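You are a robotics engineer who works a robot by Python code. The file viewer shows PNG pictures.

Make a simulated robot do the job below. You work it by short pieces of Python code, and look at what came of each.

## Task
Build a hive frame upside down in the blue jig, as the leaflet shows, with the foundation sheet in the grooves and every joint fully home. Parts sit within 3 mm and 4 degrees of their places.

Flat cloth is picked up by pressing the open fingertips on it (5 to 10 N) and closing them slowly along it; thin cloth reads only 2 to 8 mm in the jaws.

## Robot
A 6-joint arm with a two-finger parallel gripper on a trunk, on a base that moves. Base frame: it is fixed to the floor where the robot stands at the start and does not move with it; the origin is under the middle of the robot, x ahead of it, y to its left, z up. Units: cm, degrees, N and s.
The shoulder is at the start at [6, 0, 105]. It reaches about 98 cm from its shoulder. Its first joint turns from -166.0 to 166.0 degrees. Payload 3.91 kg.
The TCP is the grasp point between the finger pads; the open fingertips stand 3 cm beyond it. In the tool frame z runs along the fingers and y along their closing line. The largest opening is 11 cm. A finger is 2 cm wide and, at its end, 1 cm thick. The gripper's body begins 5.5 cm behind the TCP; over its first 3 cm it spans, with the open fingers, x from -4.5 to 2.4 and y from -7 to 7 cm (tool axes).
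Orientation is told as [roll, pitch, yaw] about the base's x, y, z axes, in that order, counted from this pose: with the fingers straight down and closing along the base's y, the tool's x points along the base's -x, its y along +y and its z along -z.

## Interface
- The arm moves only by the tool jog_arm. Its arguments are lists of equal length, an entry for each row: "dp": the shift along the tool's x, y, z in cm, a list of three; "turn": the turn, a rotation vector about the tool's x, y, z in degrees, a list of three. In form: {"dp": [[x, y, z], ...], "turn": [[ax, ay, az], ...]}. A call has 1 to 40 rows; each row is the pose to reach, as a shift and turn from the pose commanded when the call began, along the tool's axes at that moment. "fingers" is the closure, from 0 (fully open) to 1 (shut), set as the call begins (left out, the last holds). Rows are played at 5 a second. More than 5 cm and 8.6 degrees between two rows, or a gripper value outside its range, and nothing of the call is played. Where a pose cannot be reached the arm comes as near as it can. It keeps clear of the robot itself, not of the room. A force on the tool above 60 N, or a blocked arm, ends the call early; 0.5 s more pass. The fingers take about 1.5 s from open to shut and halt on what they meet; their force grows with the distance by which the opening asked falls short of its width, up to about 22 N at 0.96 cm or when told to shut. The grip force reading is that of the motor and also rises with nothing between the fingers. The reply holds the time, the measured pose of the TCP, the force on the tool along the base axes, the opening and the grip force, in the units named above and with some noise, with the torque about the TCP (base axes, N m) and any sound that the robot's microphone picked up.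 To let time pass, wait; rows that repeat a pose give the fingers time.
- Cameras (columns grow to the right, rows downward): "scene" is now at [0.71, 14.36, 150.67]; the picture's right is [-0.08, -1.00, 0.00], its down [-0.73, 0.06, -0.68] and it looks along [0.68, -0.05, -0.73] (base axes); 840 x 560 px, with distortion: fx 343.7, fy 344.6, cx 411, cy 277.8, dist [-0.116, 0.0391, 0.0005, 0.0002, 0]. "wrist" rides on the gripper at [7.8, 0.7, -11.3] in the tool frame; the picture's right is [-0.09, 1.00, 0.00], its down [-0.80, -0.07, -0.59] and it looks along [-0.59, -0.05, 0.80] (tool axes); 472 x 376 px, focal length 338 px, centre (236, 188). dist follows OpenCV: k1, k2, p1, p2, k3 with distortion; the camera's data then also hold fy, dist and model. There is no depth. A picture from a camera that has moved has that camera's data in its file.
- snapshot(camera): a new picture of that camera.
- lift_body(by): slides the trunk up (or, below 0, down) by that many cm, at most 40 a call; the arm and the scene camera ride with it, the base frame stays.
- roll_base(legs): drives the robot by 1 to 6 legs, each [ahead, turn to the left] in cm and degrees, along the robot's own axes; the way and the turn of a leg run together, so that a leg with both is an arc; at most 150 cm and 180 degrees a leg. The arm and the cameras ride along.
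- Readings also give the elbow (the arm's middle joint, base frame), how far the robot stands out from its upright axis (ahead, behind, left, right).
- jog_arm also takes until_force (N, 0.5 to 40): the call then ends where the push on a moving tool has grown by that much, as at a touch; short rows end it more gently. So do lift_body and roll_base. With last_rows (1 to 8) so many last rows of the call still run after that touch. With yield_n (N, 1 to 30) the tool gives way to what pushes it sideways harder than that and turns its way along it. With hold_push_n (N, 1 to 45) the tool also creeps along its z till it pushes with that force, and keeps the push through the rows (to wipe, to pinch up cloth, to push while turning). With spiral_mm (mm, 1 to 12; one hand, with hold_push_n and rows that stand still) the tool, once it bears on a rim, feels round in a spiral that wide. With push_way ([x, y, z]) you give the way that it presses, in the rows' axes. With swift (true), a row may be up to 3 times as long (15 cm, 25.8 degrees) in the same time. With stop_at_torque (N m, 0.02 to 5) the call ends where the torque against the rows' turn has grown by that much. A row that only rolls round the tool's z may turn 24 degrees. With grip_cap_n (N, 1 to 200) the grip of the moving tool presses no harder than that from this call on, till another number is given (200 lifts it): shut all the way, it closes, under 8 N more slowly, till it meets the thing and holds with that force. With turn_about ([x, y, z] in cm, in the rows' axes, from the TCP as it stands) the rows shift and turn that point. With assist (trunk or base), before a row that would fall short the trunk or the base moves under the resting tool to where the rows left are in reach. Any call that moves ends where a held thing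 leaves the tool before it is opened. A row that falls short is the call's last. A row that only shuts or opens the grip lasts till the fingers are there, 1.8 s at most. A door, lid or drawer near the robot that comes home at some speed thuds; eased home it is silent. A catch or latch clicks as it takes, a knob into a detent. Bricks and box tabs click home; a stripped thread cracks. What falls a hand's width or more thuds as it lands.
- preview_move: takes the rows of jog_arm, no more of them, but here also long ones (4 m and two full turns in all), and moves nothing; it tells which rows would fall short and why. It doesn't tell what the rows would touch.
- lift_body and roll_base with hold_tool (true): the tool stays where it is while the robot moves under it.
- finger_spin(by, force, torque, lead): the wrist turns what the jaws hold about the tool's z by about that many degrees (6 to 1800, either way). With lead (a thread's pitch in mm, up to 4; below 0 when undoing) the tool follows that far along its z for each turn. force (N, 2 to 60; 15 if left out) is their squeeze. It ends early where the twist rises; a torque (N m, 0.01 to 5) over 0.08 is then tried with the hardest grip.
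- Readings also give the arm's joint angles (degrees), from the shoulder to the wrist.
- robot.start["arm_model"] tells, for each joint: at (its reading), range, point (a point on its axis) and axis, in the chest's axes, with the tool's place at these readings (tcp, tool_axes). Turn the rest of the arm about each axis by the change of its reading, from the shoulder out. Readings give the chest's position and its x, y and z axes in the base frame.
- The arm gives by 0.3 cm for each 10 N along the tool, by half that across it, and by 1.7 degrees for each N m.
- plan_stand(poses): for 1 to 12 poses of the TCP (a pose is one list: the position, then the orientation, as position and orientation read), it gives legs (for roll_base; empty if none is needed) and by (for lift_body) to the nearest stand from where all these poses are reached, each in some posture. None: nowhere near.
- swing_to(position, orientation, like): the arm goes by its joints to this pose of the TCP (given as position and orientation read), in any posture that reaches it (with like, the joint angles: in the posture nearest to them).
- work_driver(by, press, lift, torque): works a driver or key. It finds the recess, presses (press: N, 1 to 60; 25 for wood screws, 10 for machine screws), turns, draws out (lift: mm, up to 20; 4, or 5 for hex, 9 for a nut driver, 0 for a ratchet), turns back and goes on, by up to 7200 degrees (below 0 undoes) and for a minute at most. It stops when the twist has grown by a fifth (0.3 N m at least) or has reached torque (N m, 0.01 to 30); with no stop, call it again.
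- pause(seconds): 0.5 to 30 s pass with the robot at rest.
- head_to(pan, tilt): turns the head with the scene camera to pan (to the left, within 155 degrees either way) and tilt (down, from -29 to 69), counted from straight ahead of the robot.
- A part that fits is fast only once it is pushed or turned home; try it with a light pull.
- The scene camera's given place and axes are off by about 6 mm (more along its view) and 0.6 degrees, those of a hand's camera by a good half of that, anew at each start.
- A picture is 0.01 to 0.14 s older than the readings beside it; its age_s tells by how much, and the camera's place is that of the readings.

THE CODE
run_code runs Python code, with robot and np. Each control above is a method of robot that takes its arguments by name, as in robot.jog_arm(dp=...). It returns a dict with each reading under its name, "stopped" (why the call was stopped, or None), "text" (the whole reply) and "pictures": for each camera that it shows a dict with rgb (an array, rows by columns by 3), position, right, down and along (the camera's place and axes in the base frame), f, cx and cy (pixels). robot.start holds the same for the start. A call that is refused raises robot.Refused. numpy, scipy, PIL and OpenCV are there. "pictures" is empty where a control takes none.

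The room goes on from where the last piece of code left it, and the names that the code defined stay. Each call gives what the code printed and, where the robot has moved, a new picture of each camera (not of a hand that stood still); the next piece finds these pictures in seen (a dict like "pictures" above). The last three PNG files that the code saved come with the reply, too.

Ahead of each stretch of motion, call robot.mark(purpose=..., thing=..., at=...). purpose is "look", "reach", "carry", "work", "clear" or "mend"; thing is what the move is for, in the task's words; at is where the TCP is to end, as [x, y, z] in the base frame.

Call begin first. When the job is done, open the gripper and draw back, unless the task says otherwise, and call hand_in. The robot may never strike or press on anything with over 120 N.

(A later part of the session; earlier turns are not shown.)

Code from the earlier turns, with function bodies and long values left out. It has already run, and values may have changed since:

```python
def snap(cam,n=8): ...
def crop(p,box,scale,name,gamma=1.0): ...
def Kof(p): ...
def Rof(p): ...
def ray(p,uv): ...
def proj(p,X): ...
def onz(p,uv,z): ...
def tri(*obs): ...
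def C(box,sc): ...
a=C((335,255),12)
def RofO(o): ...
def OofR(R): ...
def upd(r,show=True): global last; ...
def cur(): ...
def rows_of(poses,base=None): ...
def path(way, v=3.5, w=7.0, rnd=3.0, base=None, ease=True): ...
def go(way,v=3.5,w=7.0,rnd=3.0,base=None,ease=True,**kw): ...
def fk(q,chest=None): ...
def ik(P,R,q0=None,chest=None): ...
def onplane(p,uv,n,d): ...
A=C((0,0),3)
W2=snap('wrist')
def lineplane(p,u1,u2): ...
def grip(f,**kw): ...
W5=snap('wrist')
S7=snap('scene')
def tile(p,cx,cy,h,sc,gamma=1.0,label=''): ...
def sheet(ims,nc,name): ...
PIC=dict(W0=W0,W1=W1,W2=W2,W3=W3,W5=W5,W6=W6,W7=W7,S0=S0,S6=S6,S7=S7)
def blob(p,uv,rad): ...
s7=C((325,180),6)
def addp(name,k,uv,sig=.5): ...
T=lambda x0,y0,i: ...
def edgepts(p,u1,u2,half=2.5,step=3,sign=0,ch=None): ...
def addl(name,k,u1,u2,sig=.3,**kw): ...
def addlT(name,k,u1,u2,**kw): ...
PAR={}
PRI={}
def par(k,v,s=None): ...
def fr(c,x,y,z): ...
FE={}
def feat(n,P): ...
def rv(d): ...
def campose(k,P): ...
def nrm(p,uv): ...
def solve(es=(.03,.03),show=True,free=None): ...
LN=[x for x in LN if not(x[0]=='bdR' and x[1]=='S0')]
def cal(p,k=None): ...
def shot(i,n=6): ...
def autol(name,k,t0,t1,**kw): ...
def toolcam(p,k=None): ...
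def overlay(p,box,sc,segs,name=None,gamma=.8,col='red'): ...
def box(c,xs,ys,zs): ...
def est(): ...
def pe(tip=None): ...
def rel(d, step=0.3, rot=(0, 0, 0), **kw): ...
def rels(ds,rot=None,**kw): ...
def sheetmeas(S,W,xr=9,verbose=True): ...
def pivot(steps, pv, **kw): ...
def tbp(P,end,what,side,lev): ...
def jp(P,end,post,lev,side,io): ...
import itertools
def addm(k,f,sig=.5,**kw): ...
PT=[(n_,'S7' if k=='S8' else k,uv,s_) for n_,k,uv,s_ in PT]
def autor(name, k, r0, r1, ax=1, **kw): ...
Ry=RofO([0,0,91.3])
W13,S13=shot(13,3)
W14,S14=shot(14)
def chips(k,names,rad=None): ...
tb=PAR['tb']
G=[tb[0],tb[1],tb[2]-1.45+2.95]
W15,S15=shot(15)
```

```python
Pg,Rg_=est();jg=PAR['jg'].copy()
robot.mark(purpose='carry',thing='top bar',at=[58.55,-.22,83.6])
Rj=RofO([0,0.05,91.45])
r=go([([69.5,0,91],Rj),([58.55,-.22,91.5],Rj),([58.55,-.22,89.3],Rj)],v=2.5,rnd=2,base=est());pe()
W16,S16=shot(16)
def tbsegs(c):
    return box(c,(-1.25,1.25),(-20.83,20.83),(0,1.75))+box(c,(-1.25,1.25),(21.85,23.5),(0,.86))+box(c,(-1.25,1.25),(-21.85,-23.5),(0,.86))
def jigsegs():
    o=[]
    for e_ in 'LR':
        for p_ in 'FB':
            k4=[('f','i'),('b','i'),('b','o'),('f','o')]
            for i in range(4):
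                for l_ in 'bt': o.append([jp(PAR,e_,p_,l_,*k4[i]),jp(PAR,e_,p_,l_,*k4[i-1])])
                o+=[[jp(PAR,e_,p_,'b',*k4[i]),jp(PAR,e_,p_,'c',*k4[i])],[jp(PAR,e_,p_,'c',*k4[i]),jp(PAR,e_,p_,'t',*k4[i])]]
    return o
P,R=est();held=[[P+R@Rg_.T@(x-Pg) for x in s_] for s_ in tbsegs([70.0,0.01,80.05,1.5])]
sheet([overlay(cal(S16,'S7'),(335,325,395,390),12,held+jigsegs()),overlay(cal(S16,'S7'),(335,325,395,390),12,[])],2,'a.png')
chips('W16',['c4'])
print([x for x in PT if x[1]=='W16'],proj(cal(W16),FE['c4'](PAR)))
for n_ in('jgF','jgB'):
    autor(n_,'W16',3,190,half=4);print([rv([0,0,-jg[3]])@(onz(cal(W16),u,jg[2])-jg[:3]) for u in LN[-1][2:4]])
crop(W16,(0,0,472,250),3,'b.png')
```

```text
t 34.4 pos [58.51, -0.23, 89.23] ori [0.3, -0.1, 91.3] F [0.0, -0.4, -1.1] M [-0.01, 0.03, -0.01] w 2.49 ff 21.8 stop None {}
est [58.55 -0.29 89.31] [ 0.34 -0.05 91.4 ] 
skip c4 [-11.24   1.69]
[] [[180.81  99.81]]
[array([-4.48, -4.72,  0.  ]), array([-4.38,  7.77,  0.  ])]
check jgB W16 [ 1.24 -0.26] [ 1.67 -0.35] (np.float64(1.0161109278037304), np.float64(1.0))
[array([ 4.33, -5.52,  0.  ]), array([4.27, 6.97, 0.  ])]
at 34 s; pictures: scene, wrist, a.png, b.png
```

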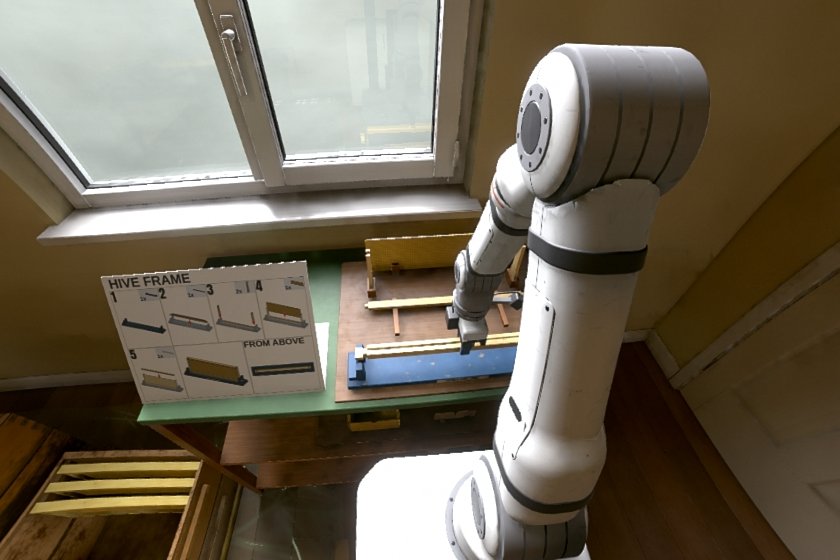

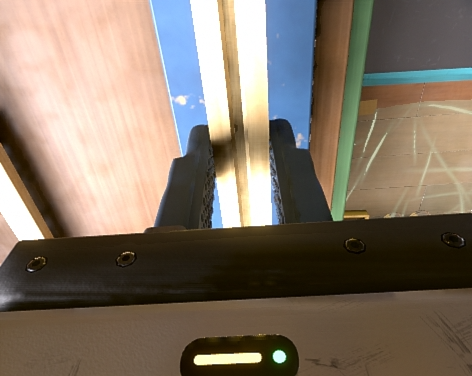

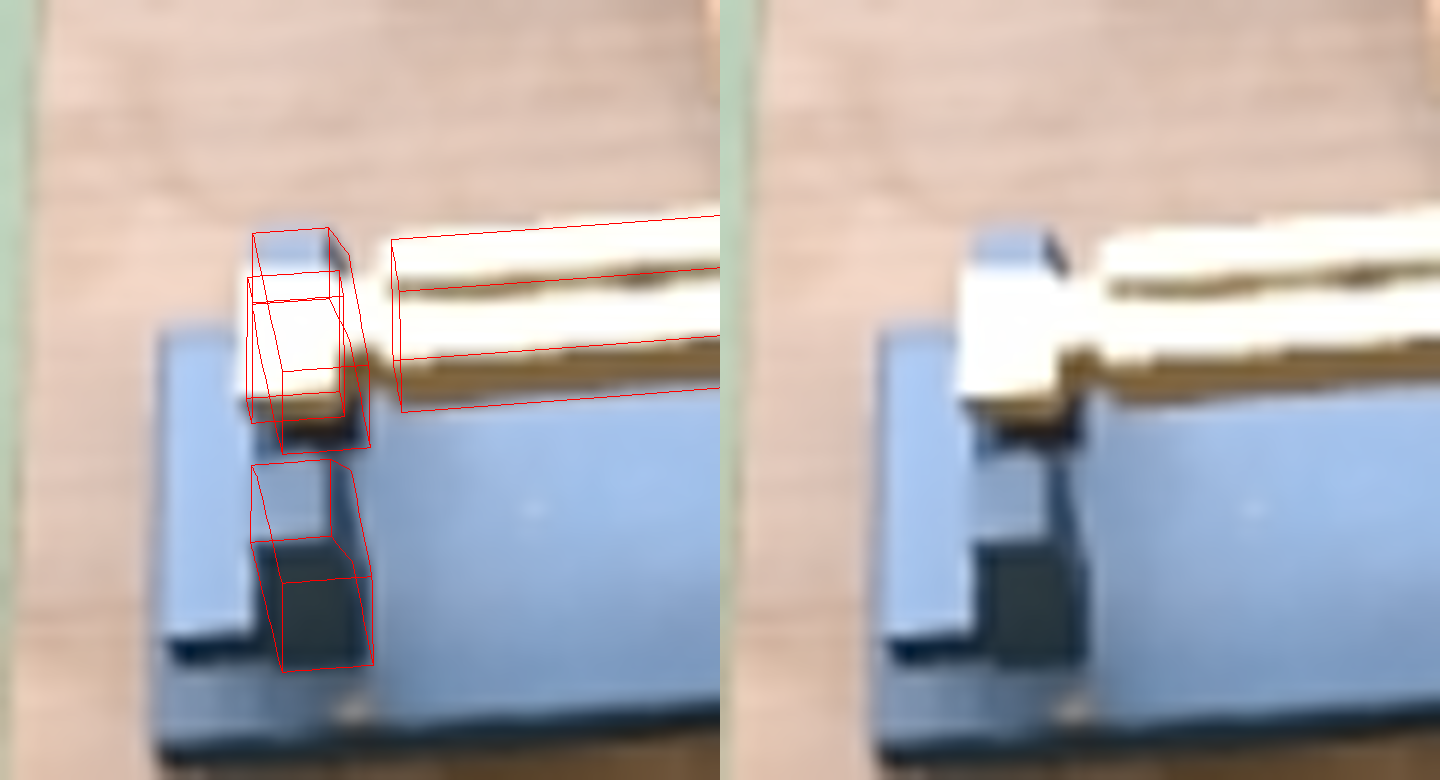

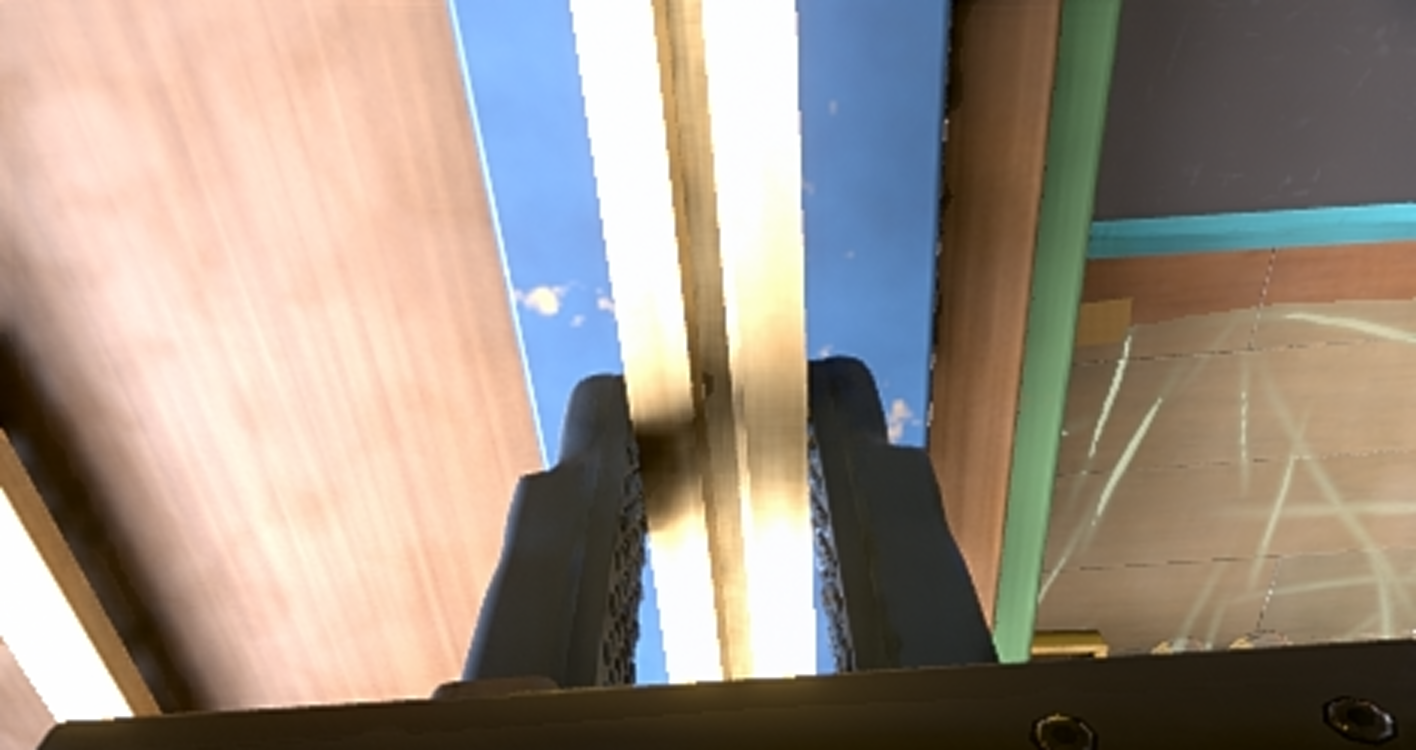

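```python
LN=[x for x in LN if x[1]!='W16']
r=rels([[0,0.02,-z] for z in (.4,.8,1.2,1.6,2.1,2.6,3.1,3.6,4.0,4.3,4.6,4.9,5.2,5.45,5.65,5.8,5.95,6.1)],until_force=3);pe([0,0,3.21])
W17,S17=shot(17)
sheet([overlay(cal(S17,'S7'),(335,325,395,390),12,tbsegs(jg)),overlay(cal(S17,'S7'),(335,325,395,390),12,[])],2,'a.png')
overlay(cal(S17,'S7'),(335,320,530,400),8,tbsegs(jg),'b.png');0
```

```text
t 36.2 pos [58.58, -0.18, 87.11] ori [0.5, 0.0, 91.4] F [-2.8, -0.3, 1.1] M [-0.05, 0.07, -0.1] w 2.49 ff 22.1 stop stopped in row 7: the force on the tool changed by as much as was asked; the commanded pose now lies on the row's line, as far along as the tool got {}
est [58.63 -0.19 87.15] [ 0.41  0.14 91.34] [58.6  -0.2  83.94]
at 36 s; pictures: scene, wrist, a.png, b.png
```

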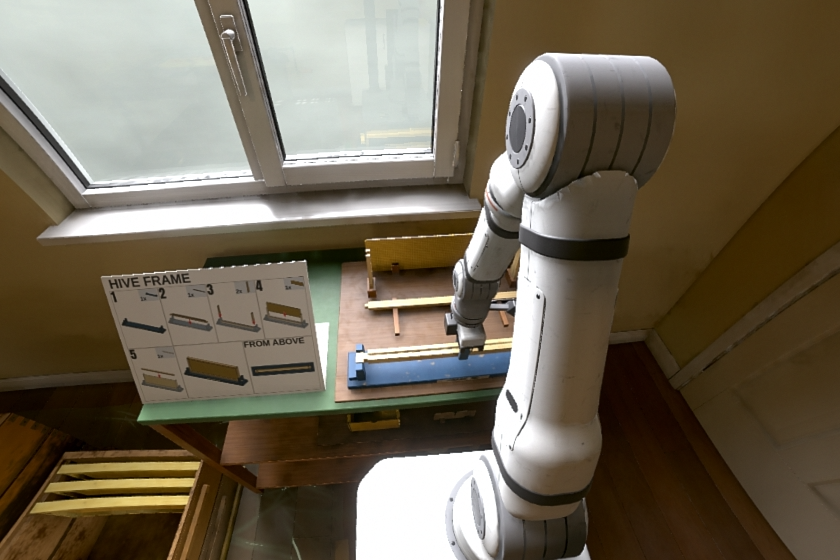

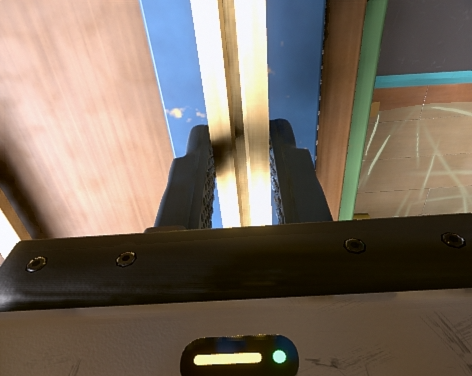

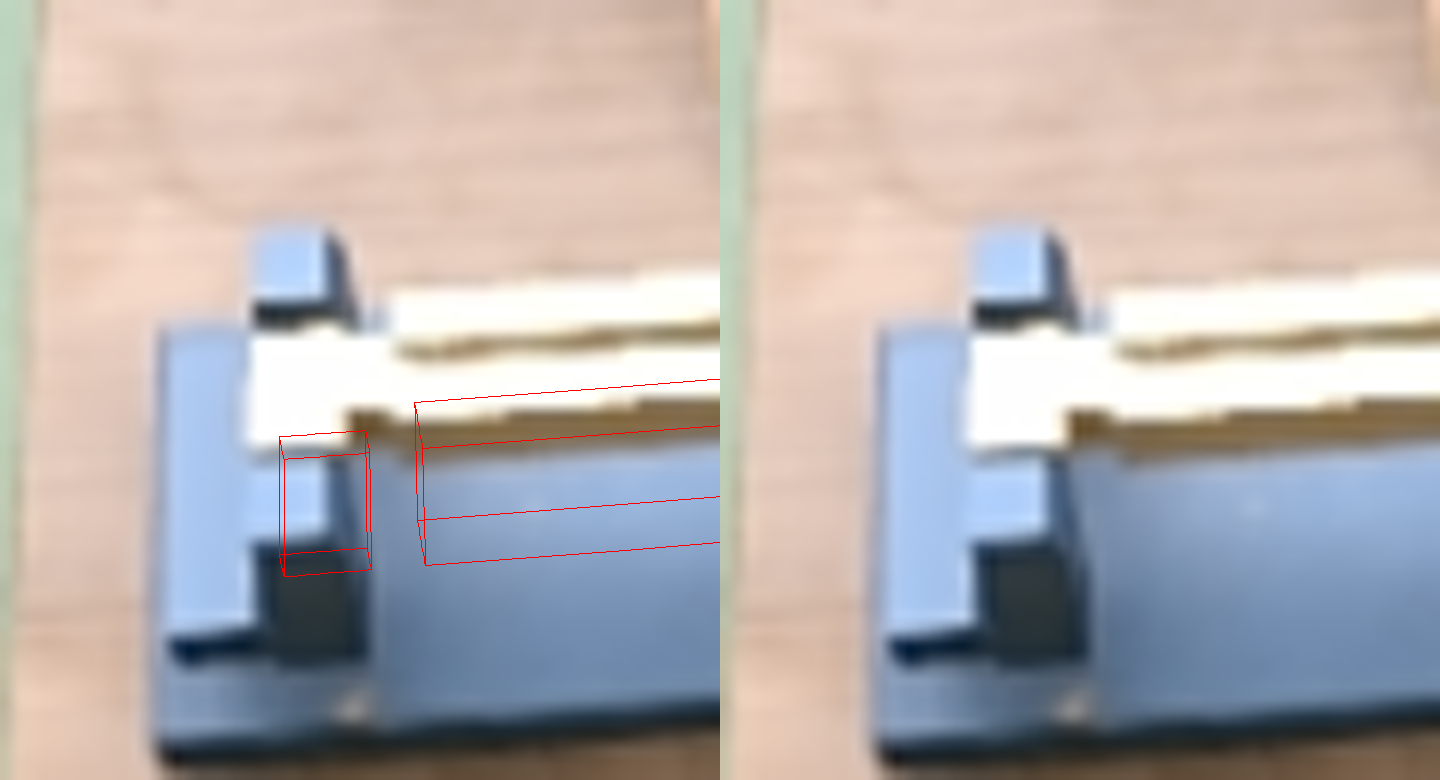

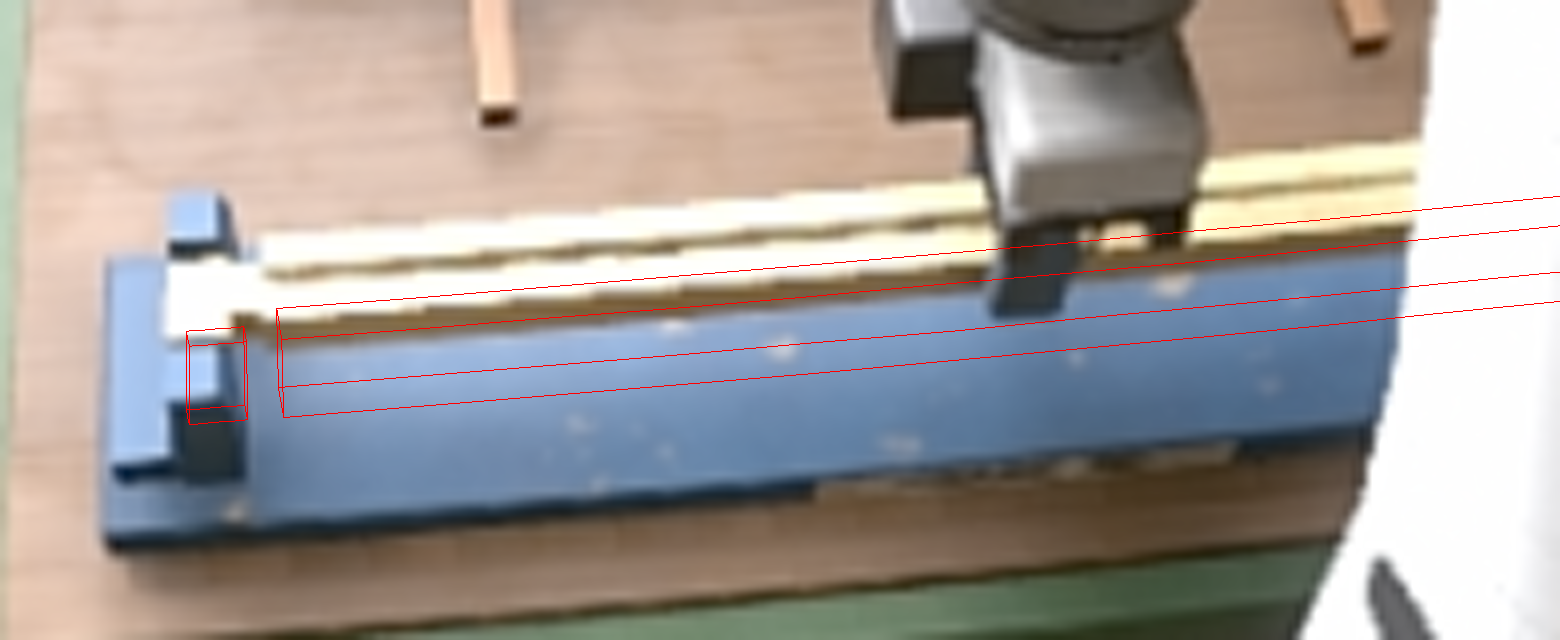

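```python
r=rels([[-.12,0,-z] for z in (.15,.55,1.0,1.5,1.9,2.3,2.6,2.9,3.15,3.35,3.5,3.65,3.8,3.95)],until_force=5);pe([0,0,3.21])
W17,S17=shot(17)
sheet([overlay(cal(S17,'S7'),(335,325,395,390),12,tbsegs(jg)),overlay(cal(S17,'S7'),(335,325,395,390),12,[])],2,'a.png')
overlay(cal(S17,'S7'),(335,320,530,400),8,tbsegs(jg),'b.png');0
```

```text
t 39.0 pos [58.43, -0.26, 84.02] ori [0.2, 0.0, 91.3] F [0.3, -0.7, 1.0] M [0.1, -0.01, 0.02] w 2.49 ff 22.1 stop stopped in row 11: the force on the tool changed by as much as was asked; the commanded pose now lies on the row's line, as far along as the tool got {}
est [58.46 -0.26 84.  ] [ 0.3   0.05 91.4 ] [58.44 -0.26 80.79]
at 39 s; pictures: scene, wrist, a.png, b.png
```

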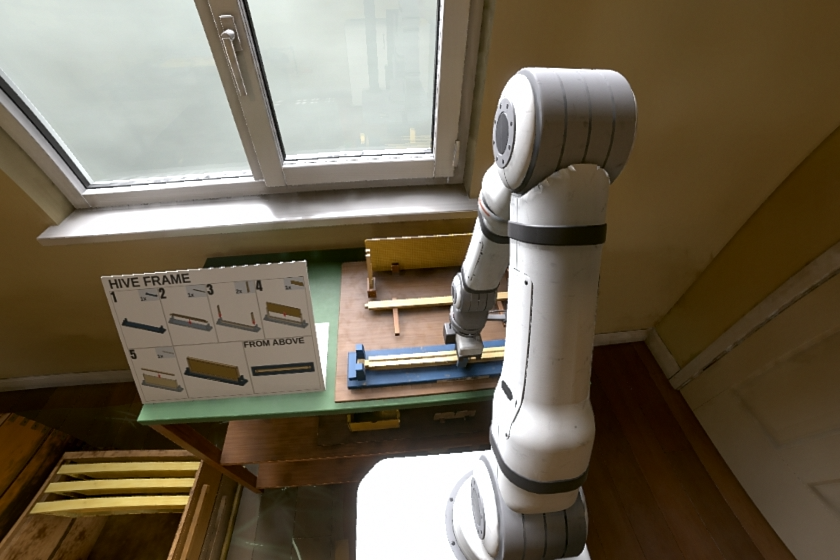

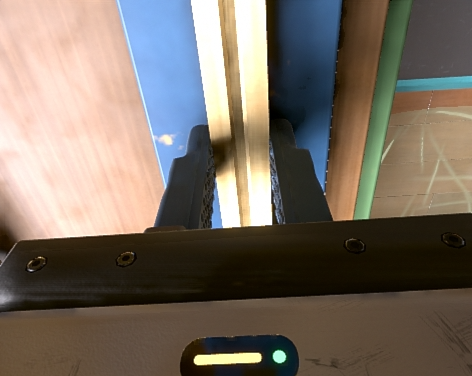

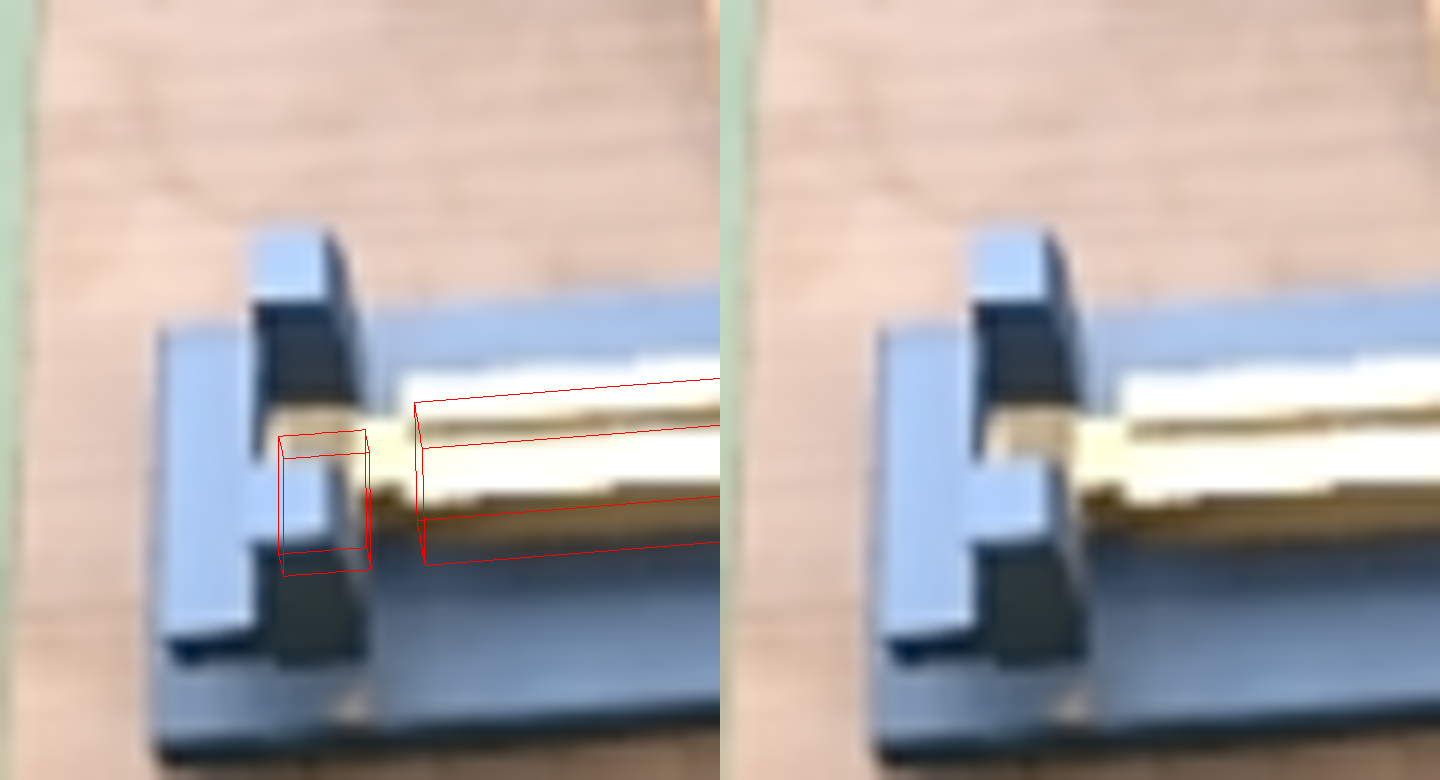

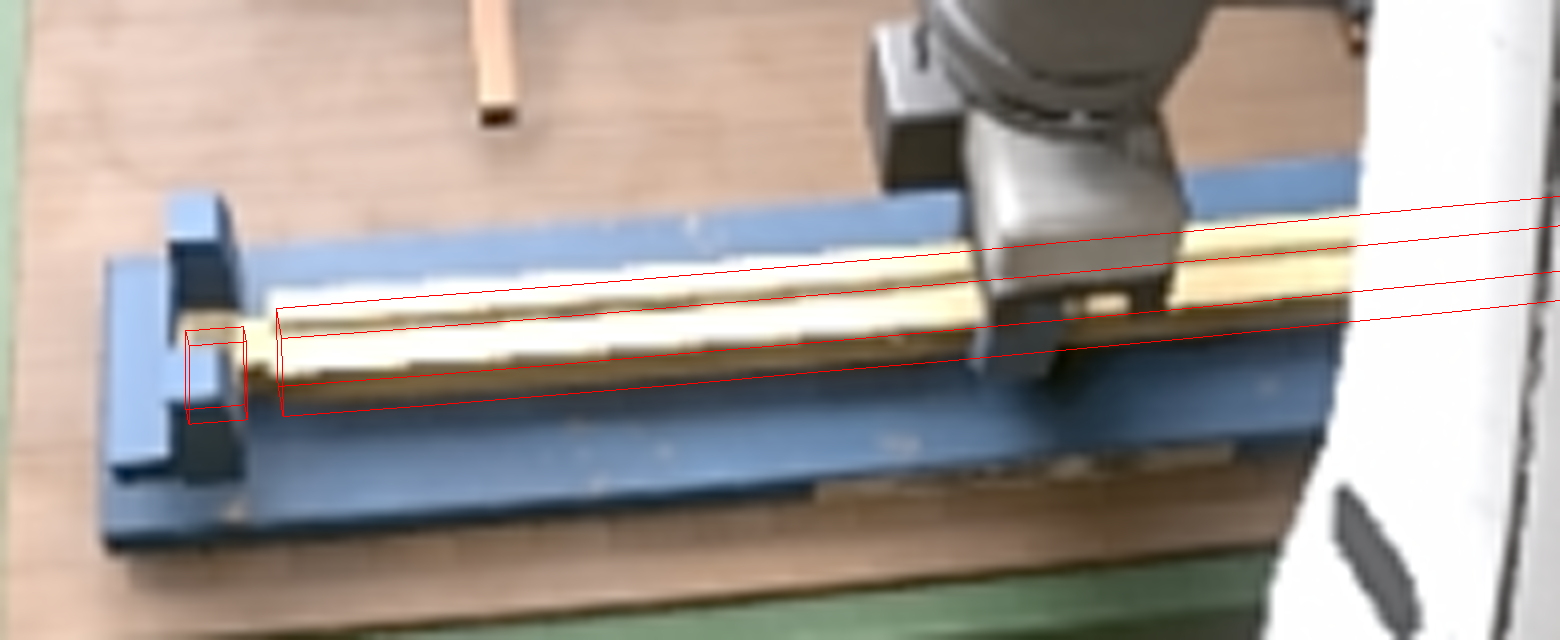

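```python
robot.mark(purpose='work',thing='top bar',at=[58.48,-.35,83.6])
P,R=est();pv=P+[0,0,-3]
r=pivot([([0.02,-.1,0],[-.1,0,0]),([0.02,-.14,-.1],[-.35,0,0]),([0.02,-.14,-.22],[-.65,0,0]),([0.02,-.14,-.34],[-.9,0,0]),([0.02,-.14,-.46],[-1.05,0,0]),([0.02,-.14,-.56],[-1.1,0,0])],pv);pe([0,0,3.21])
W17,S17=shot(17)
sheet([overlay(cal(S17,'S7'),(335,325,395,390),12,tbsegs(jg)),overlay(cal(S17,'S7'),(335,325,395,390),12,[])],2,'a.png')
overlay(cal(S17,'S7'),(335,320,530,400),8,tbsegs(jg),'b.png');0
```

```text
t 40.6 pos [58.41, -0.3, 83.59] ori [0.2, 0.8, 91.3] F [-0.6, -0.2, 1.5] M [-0.03, -0.03, -0.01] w 2.49 ff 22.1 stop None {}
est [58.35 -0.28 83.56] [ 0.21  0.79 91.42] [58.34 -0.32 80.35]
at 41 s; pictures: scene, wrist, a.png, b.png
```

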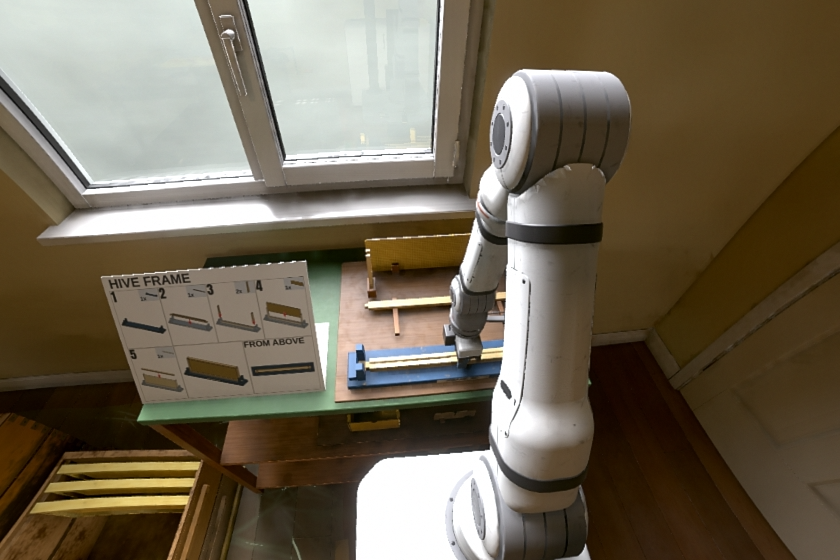

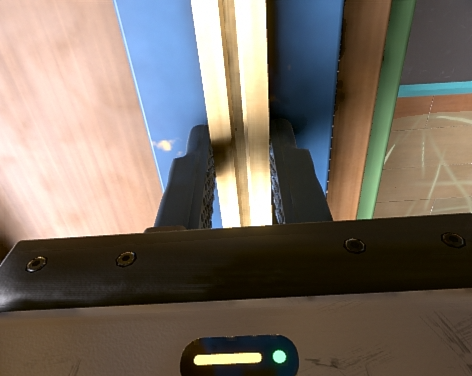

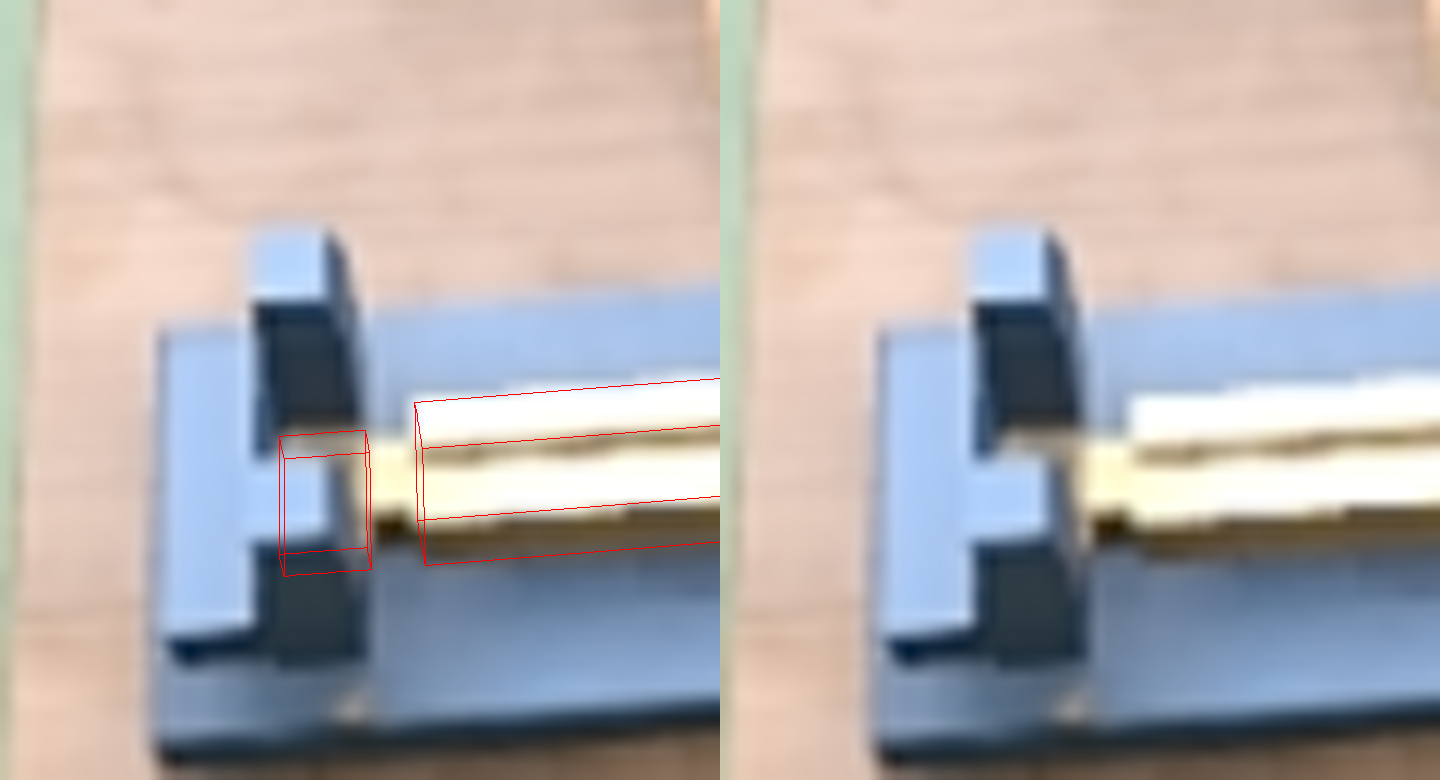

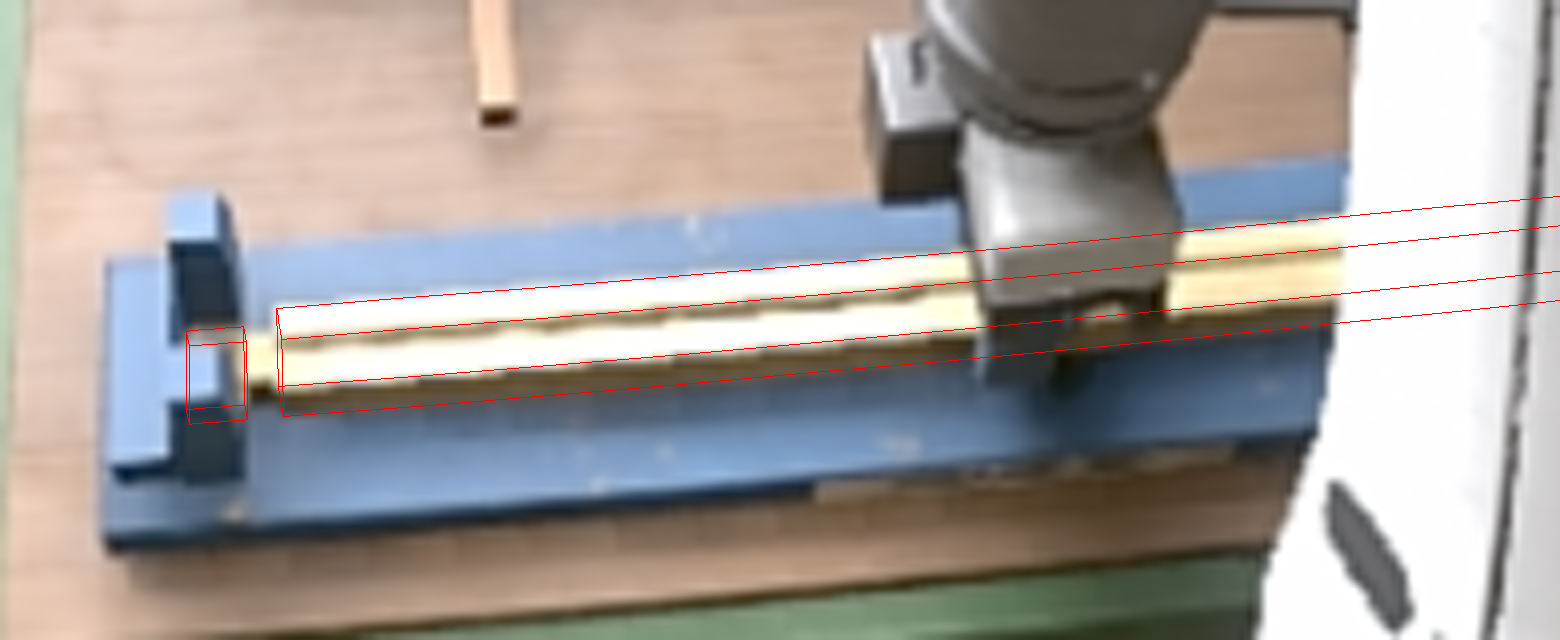

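```python
w2=C((55,165),16)
print('top',tri((cal(W2,'W2'),w2(360,960)),(cal(W5,'W5'),A(348,658)),(cal(S7,'S7'),s7(243,461))),tri((cal(W2,'W2'),w2(172,752)),(cal(W5,'W5'),A(309,620)),(cal(S7,'S7'),s7(270,412))))
r=rels([[0.08,0,-.15],[0.08,0,-.32],[0.08,0,-.32]]);pe([0,0,3.21])
W18,S18=shot(18)
robot.mark(purpose='clear',thing='top bar',at=[58.5,-.3,88])
r=rels([[0,0,.25],[0,0,.35],[0,0,.38],[0,0,.4]],fingers=0.58)
tg=[82.9,18.5,98]
robot.mark(purpose='reach',thing='left side bar',at=tg)
r=go([([58.5,-.3,89],Ry),([70,10,98],Ry),(tg,Ry)],v=3.5,rnd=3,base=est());pe()
W19,S19=shot(19)
crop(W19,(0,0,472,250),3,'a.png');overlay(cal(S19,'S7'),(335,315,595,400),6,tbsegs(jg),'b.png');0
```

```text
top (array([81.32, 20.82, 93.26]), [0.01, 0.08, 0.08]) (array([83.91, 19.88, 93.33]), [0.13, 0.03, 0.16])
t 41.3 pos [58.47, -0.23, 83.56] ori [0.3, 0.8, 91.3] F [-3.2, -0.1, 11.6] M [0.01, 0.04, 0.02] w 2.47 ff 22.2 stop None {}
est [58.46 -0.28 83.55] [ 0.28  0.87 91.4 ] [58.45 -0.33 80.34]
t 42.2 pos [58.48, -0.18, 83.56] ori [0.3, 0.8, 91.3] F [0.3, 0.1, 0.3] M [0.01, -0.04, -0.04] w 4.67 ff 0.4 stop None {}
t 45.6 pos [82.97, 18.27, 97.96] ori [0.2, 0.4, 91.4] F [0.8, 0.1, -0.3] M [0.0, 0.03, -0.02] w 4.67 ff 0.1 stop None {}
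est [82.84 18.33 98.04] [ 0.26  0.37 91.4 ]
at 46 s; pictures: scene, wrist, a.png, b.png
```

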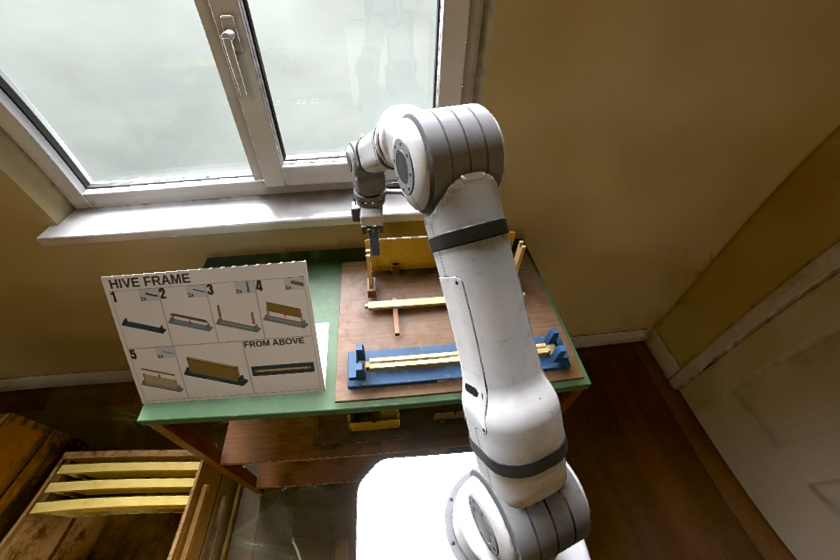

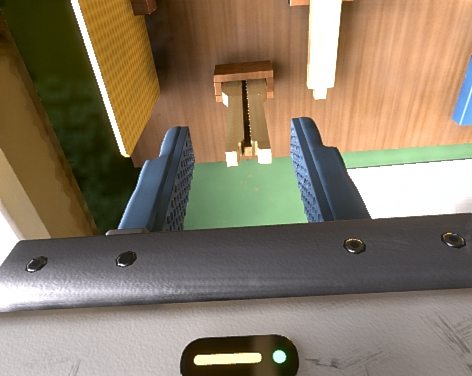

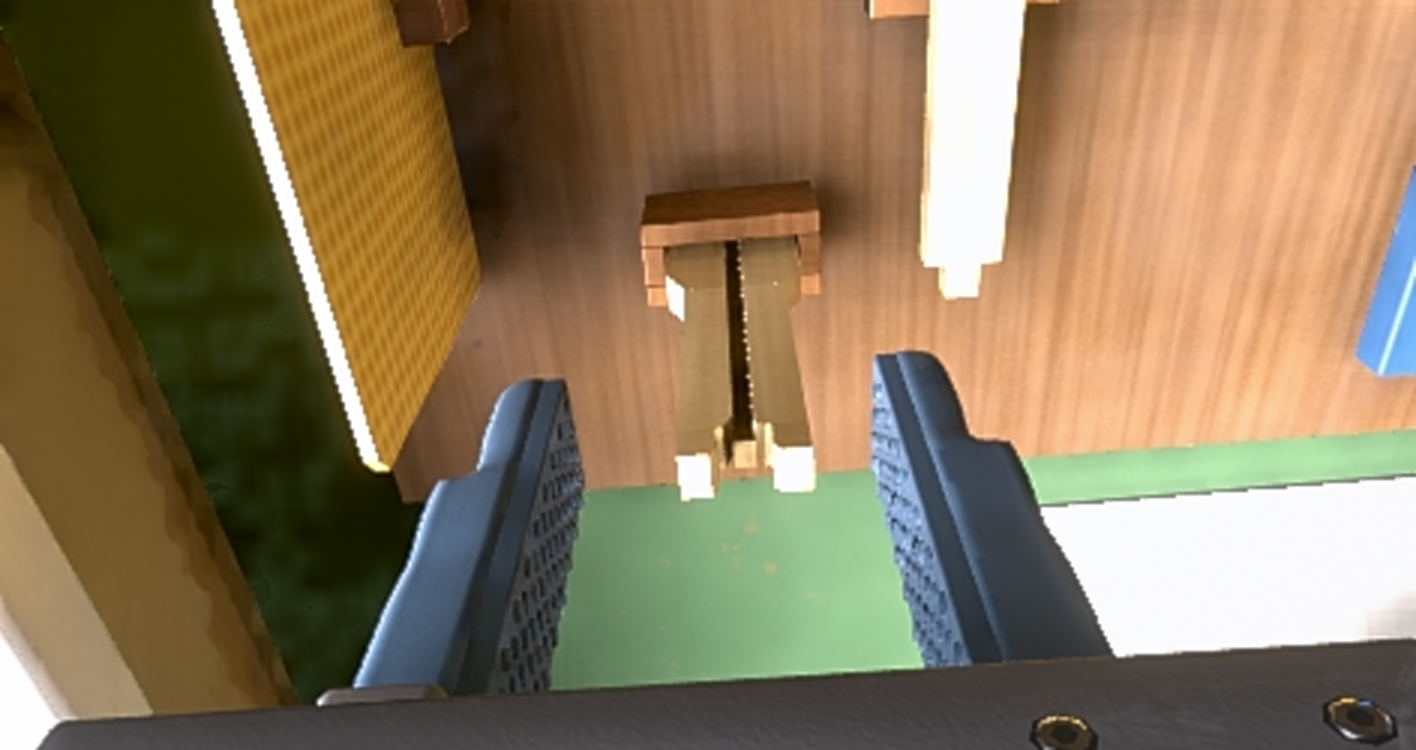

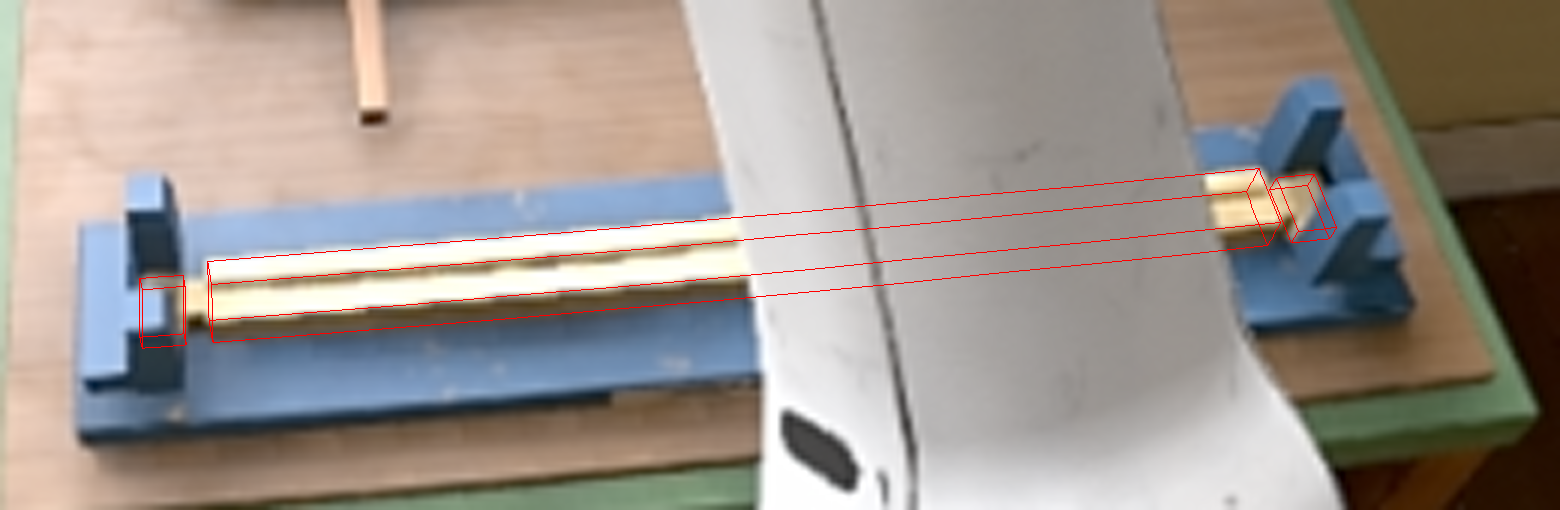

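```python
crop(W19,(200,50,290,175),10,'a.png')
crop(W5,(95,145,205,225),13,'b.png')
crop(S19,(490,222,550,310),14,'c.png',.7)
```

```text
at 46 s; pictures: a.png, b.png, c.png
```

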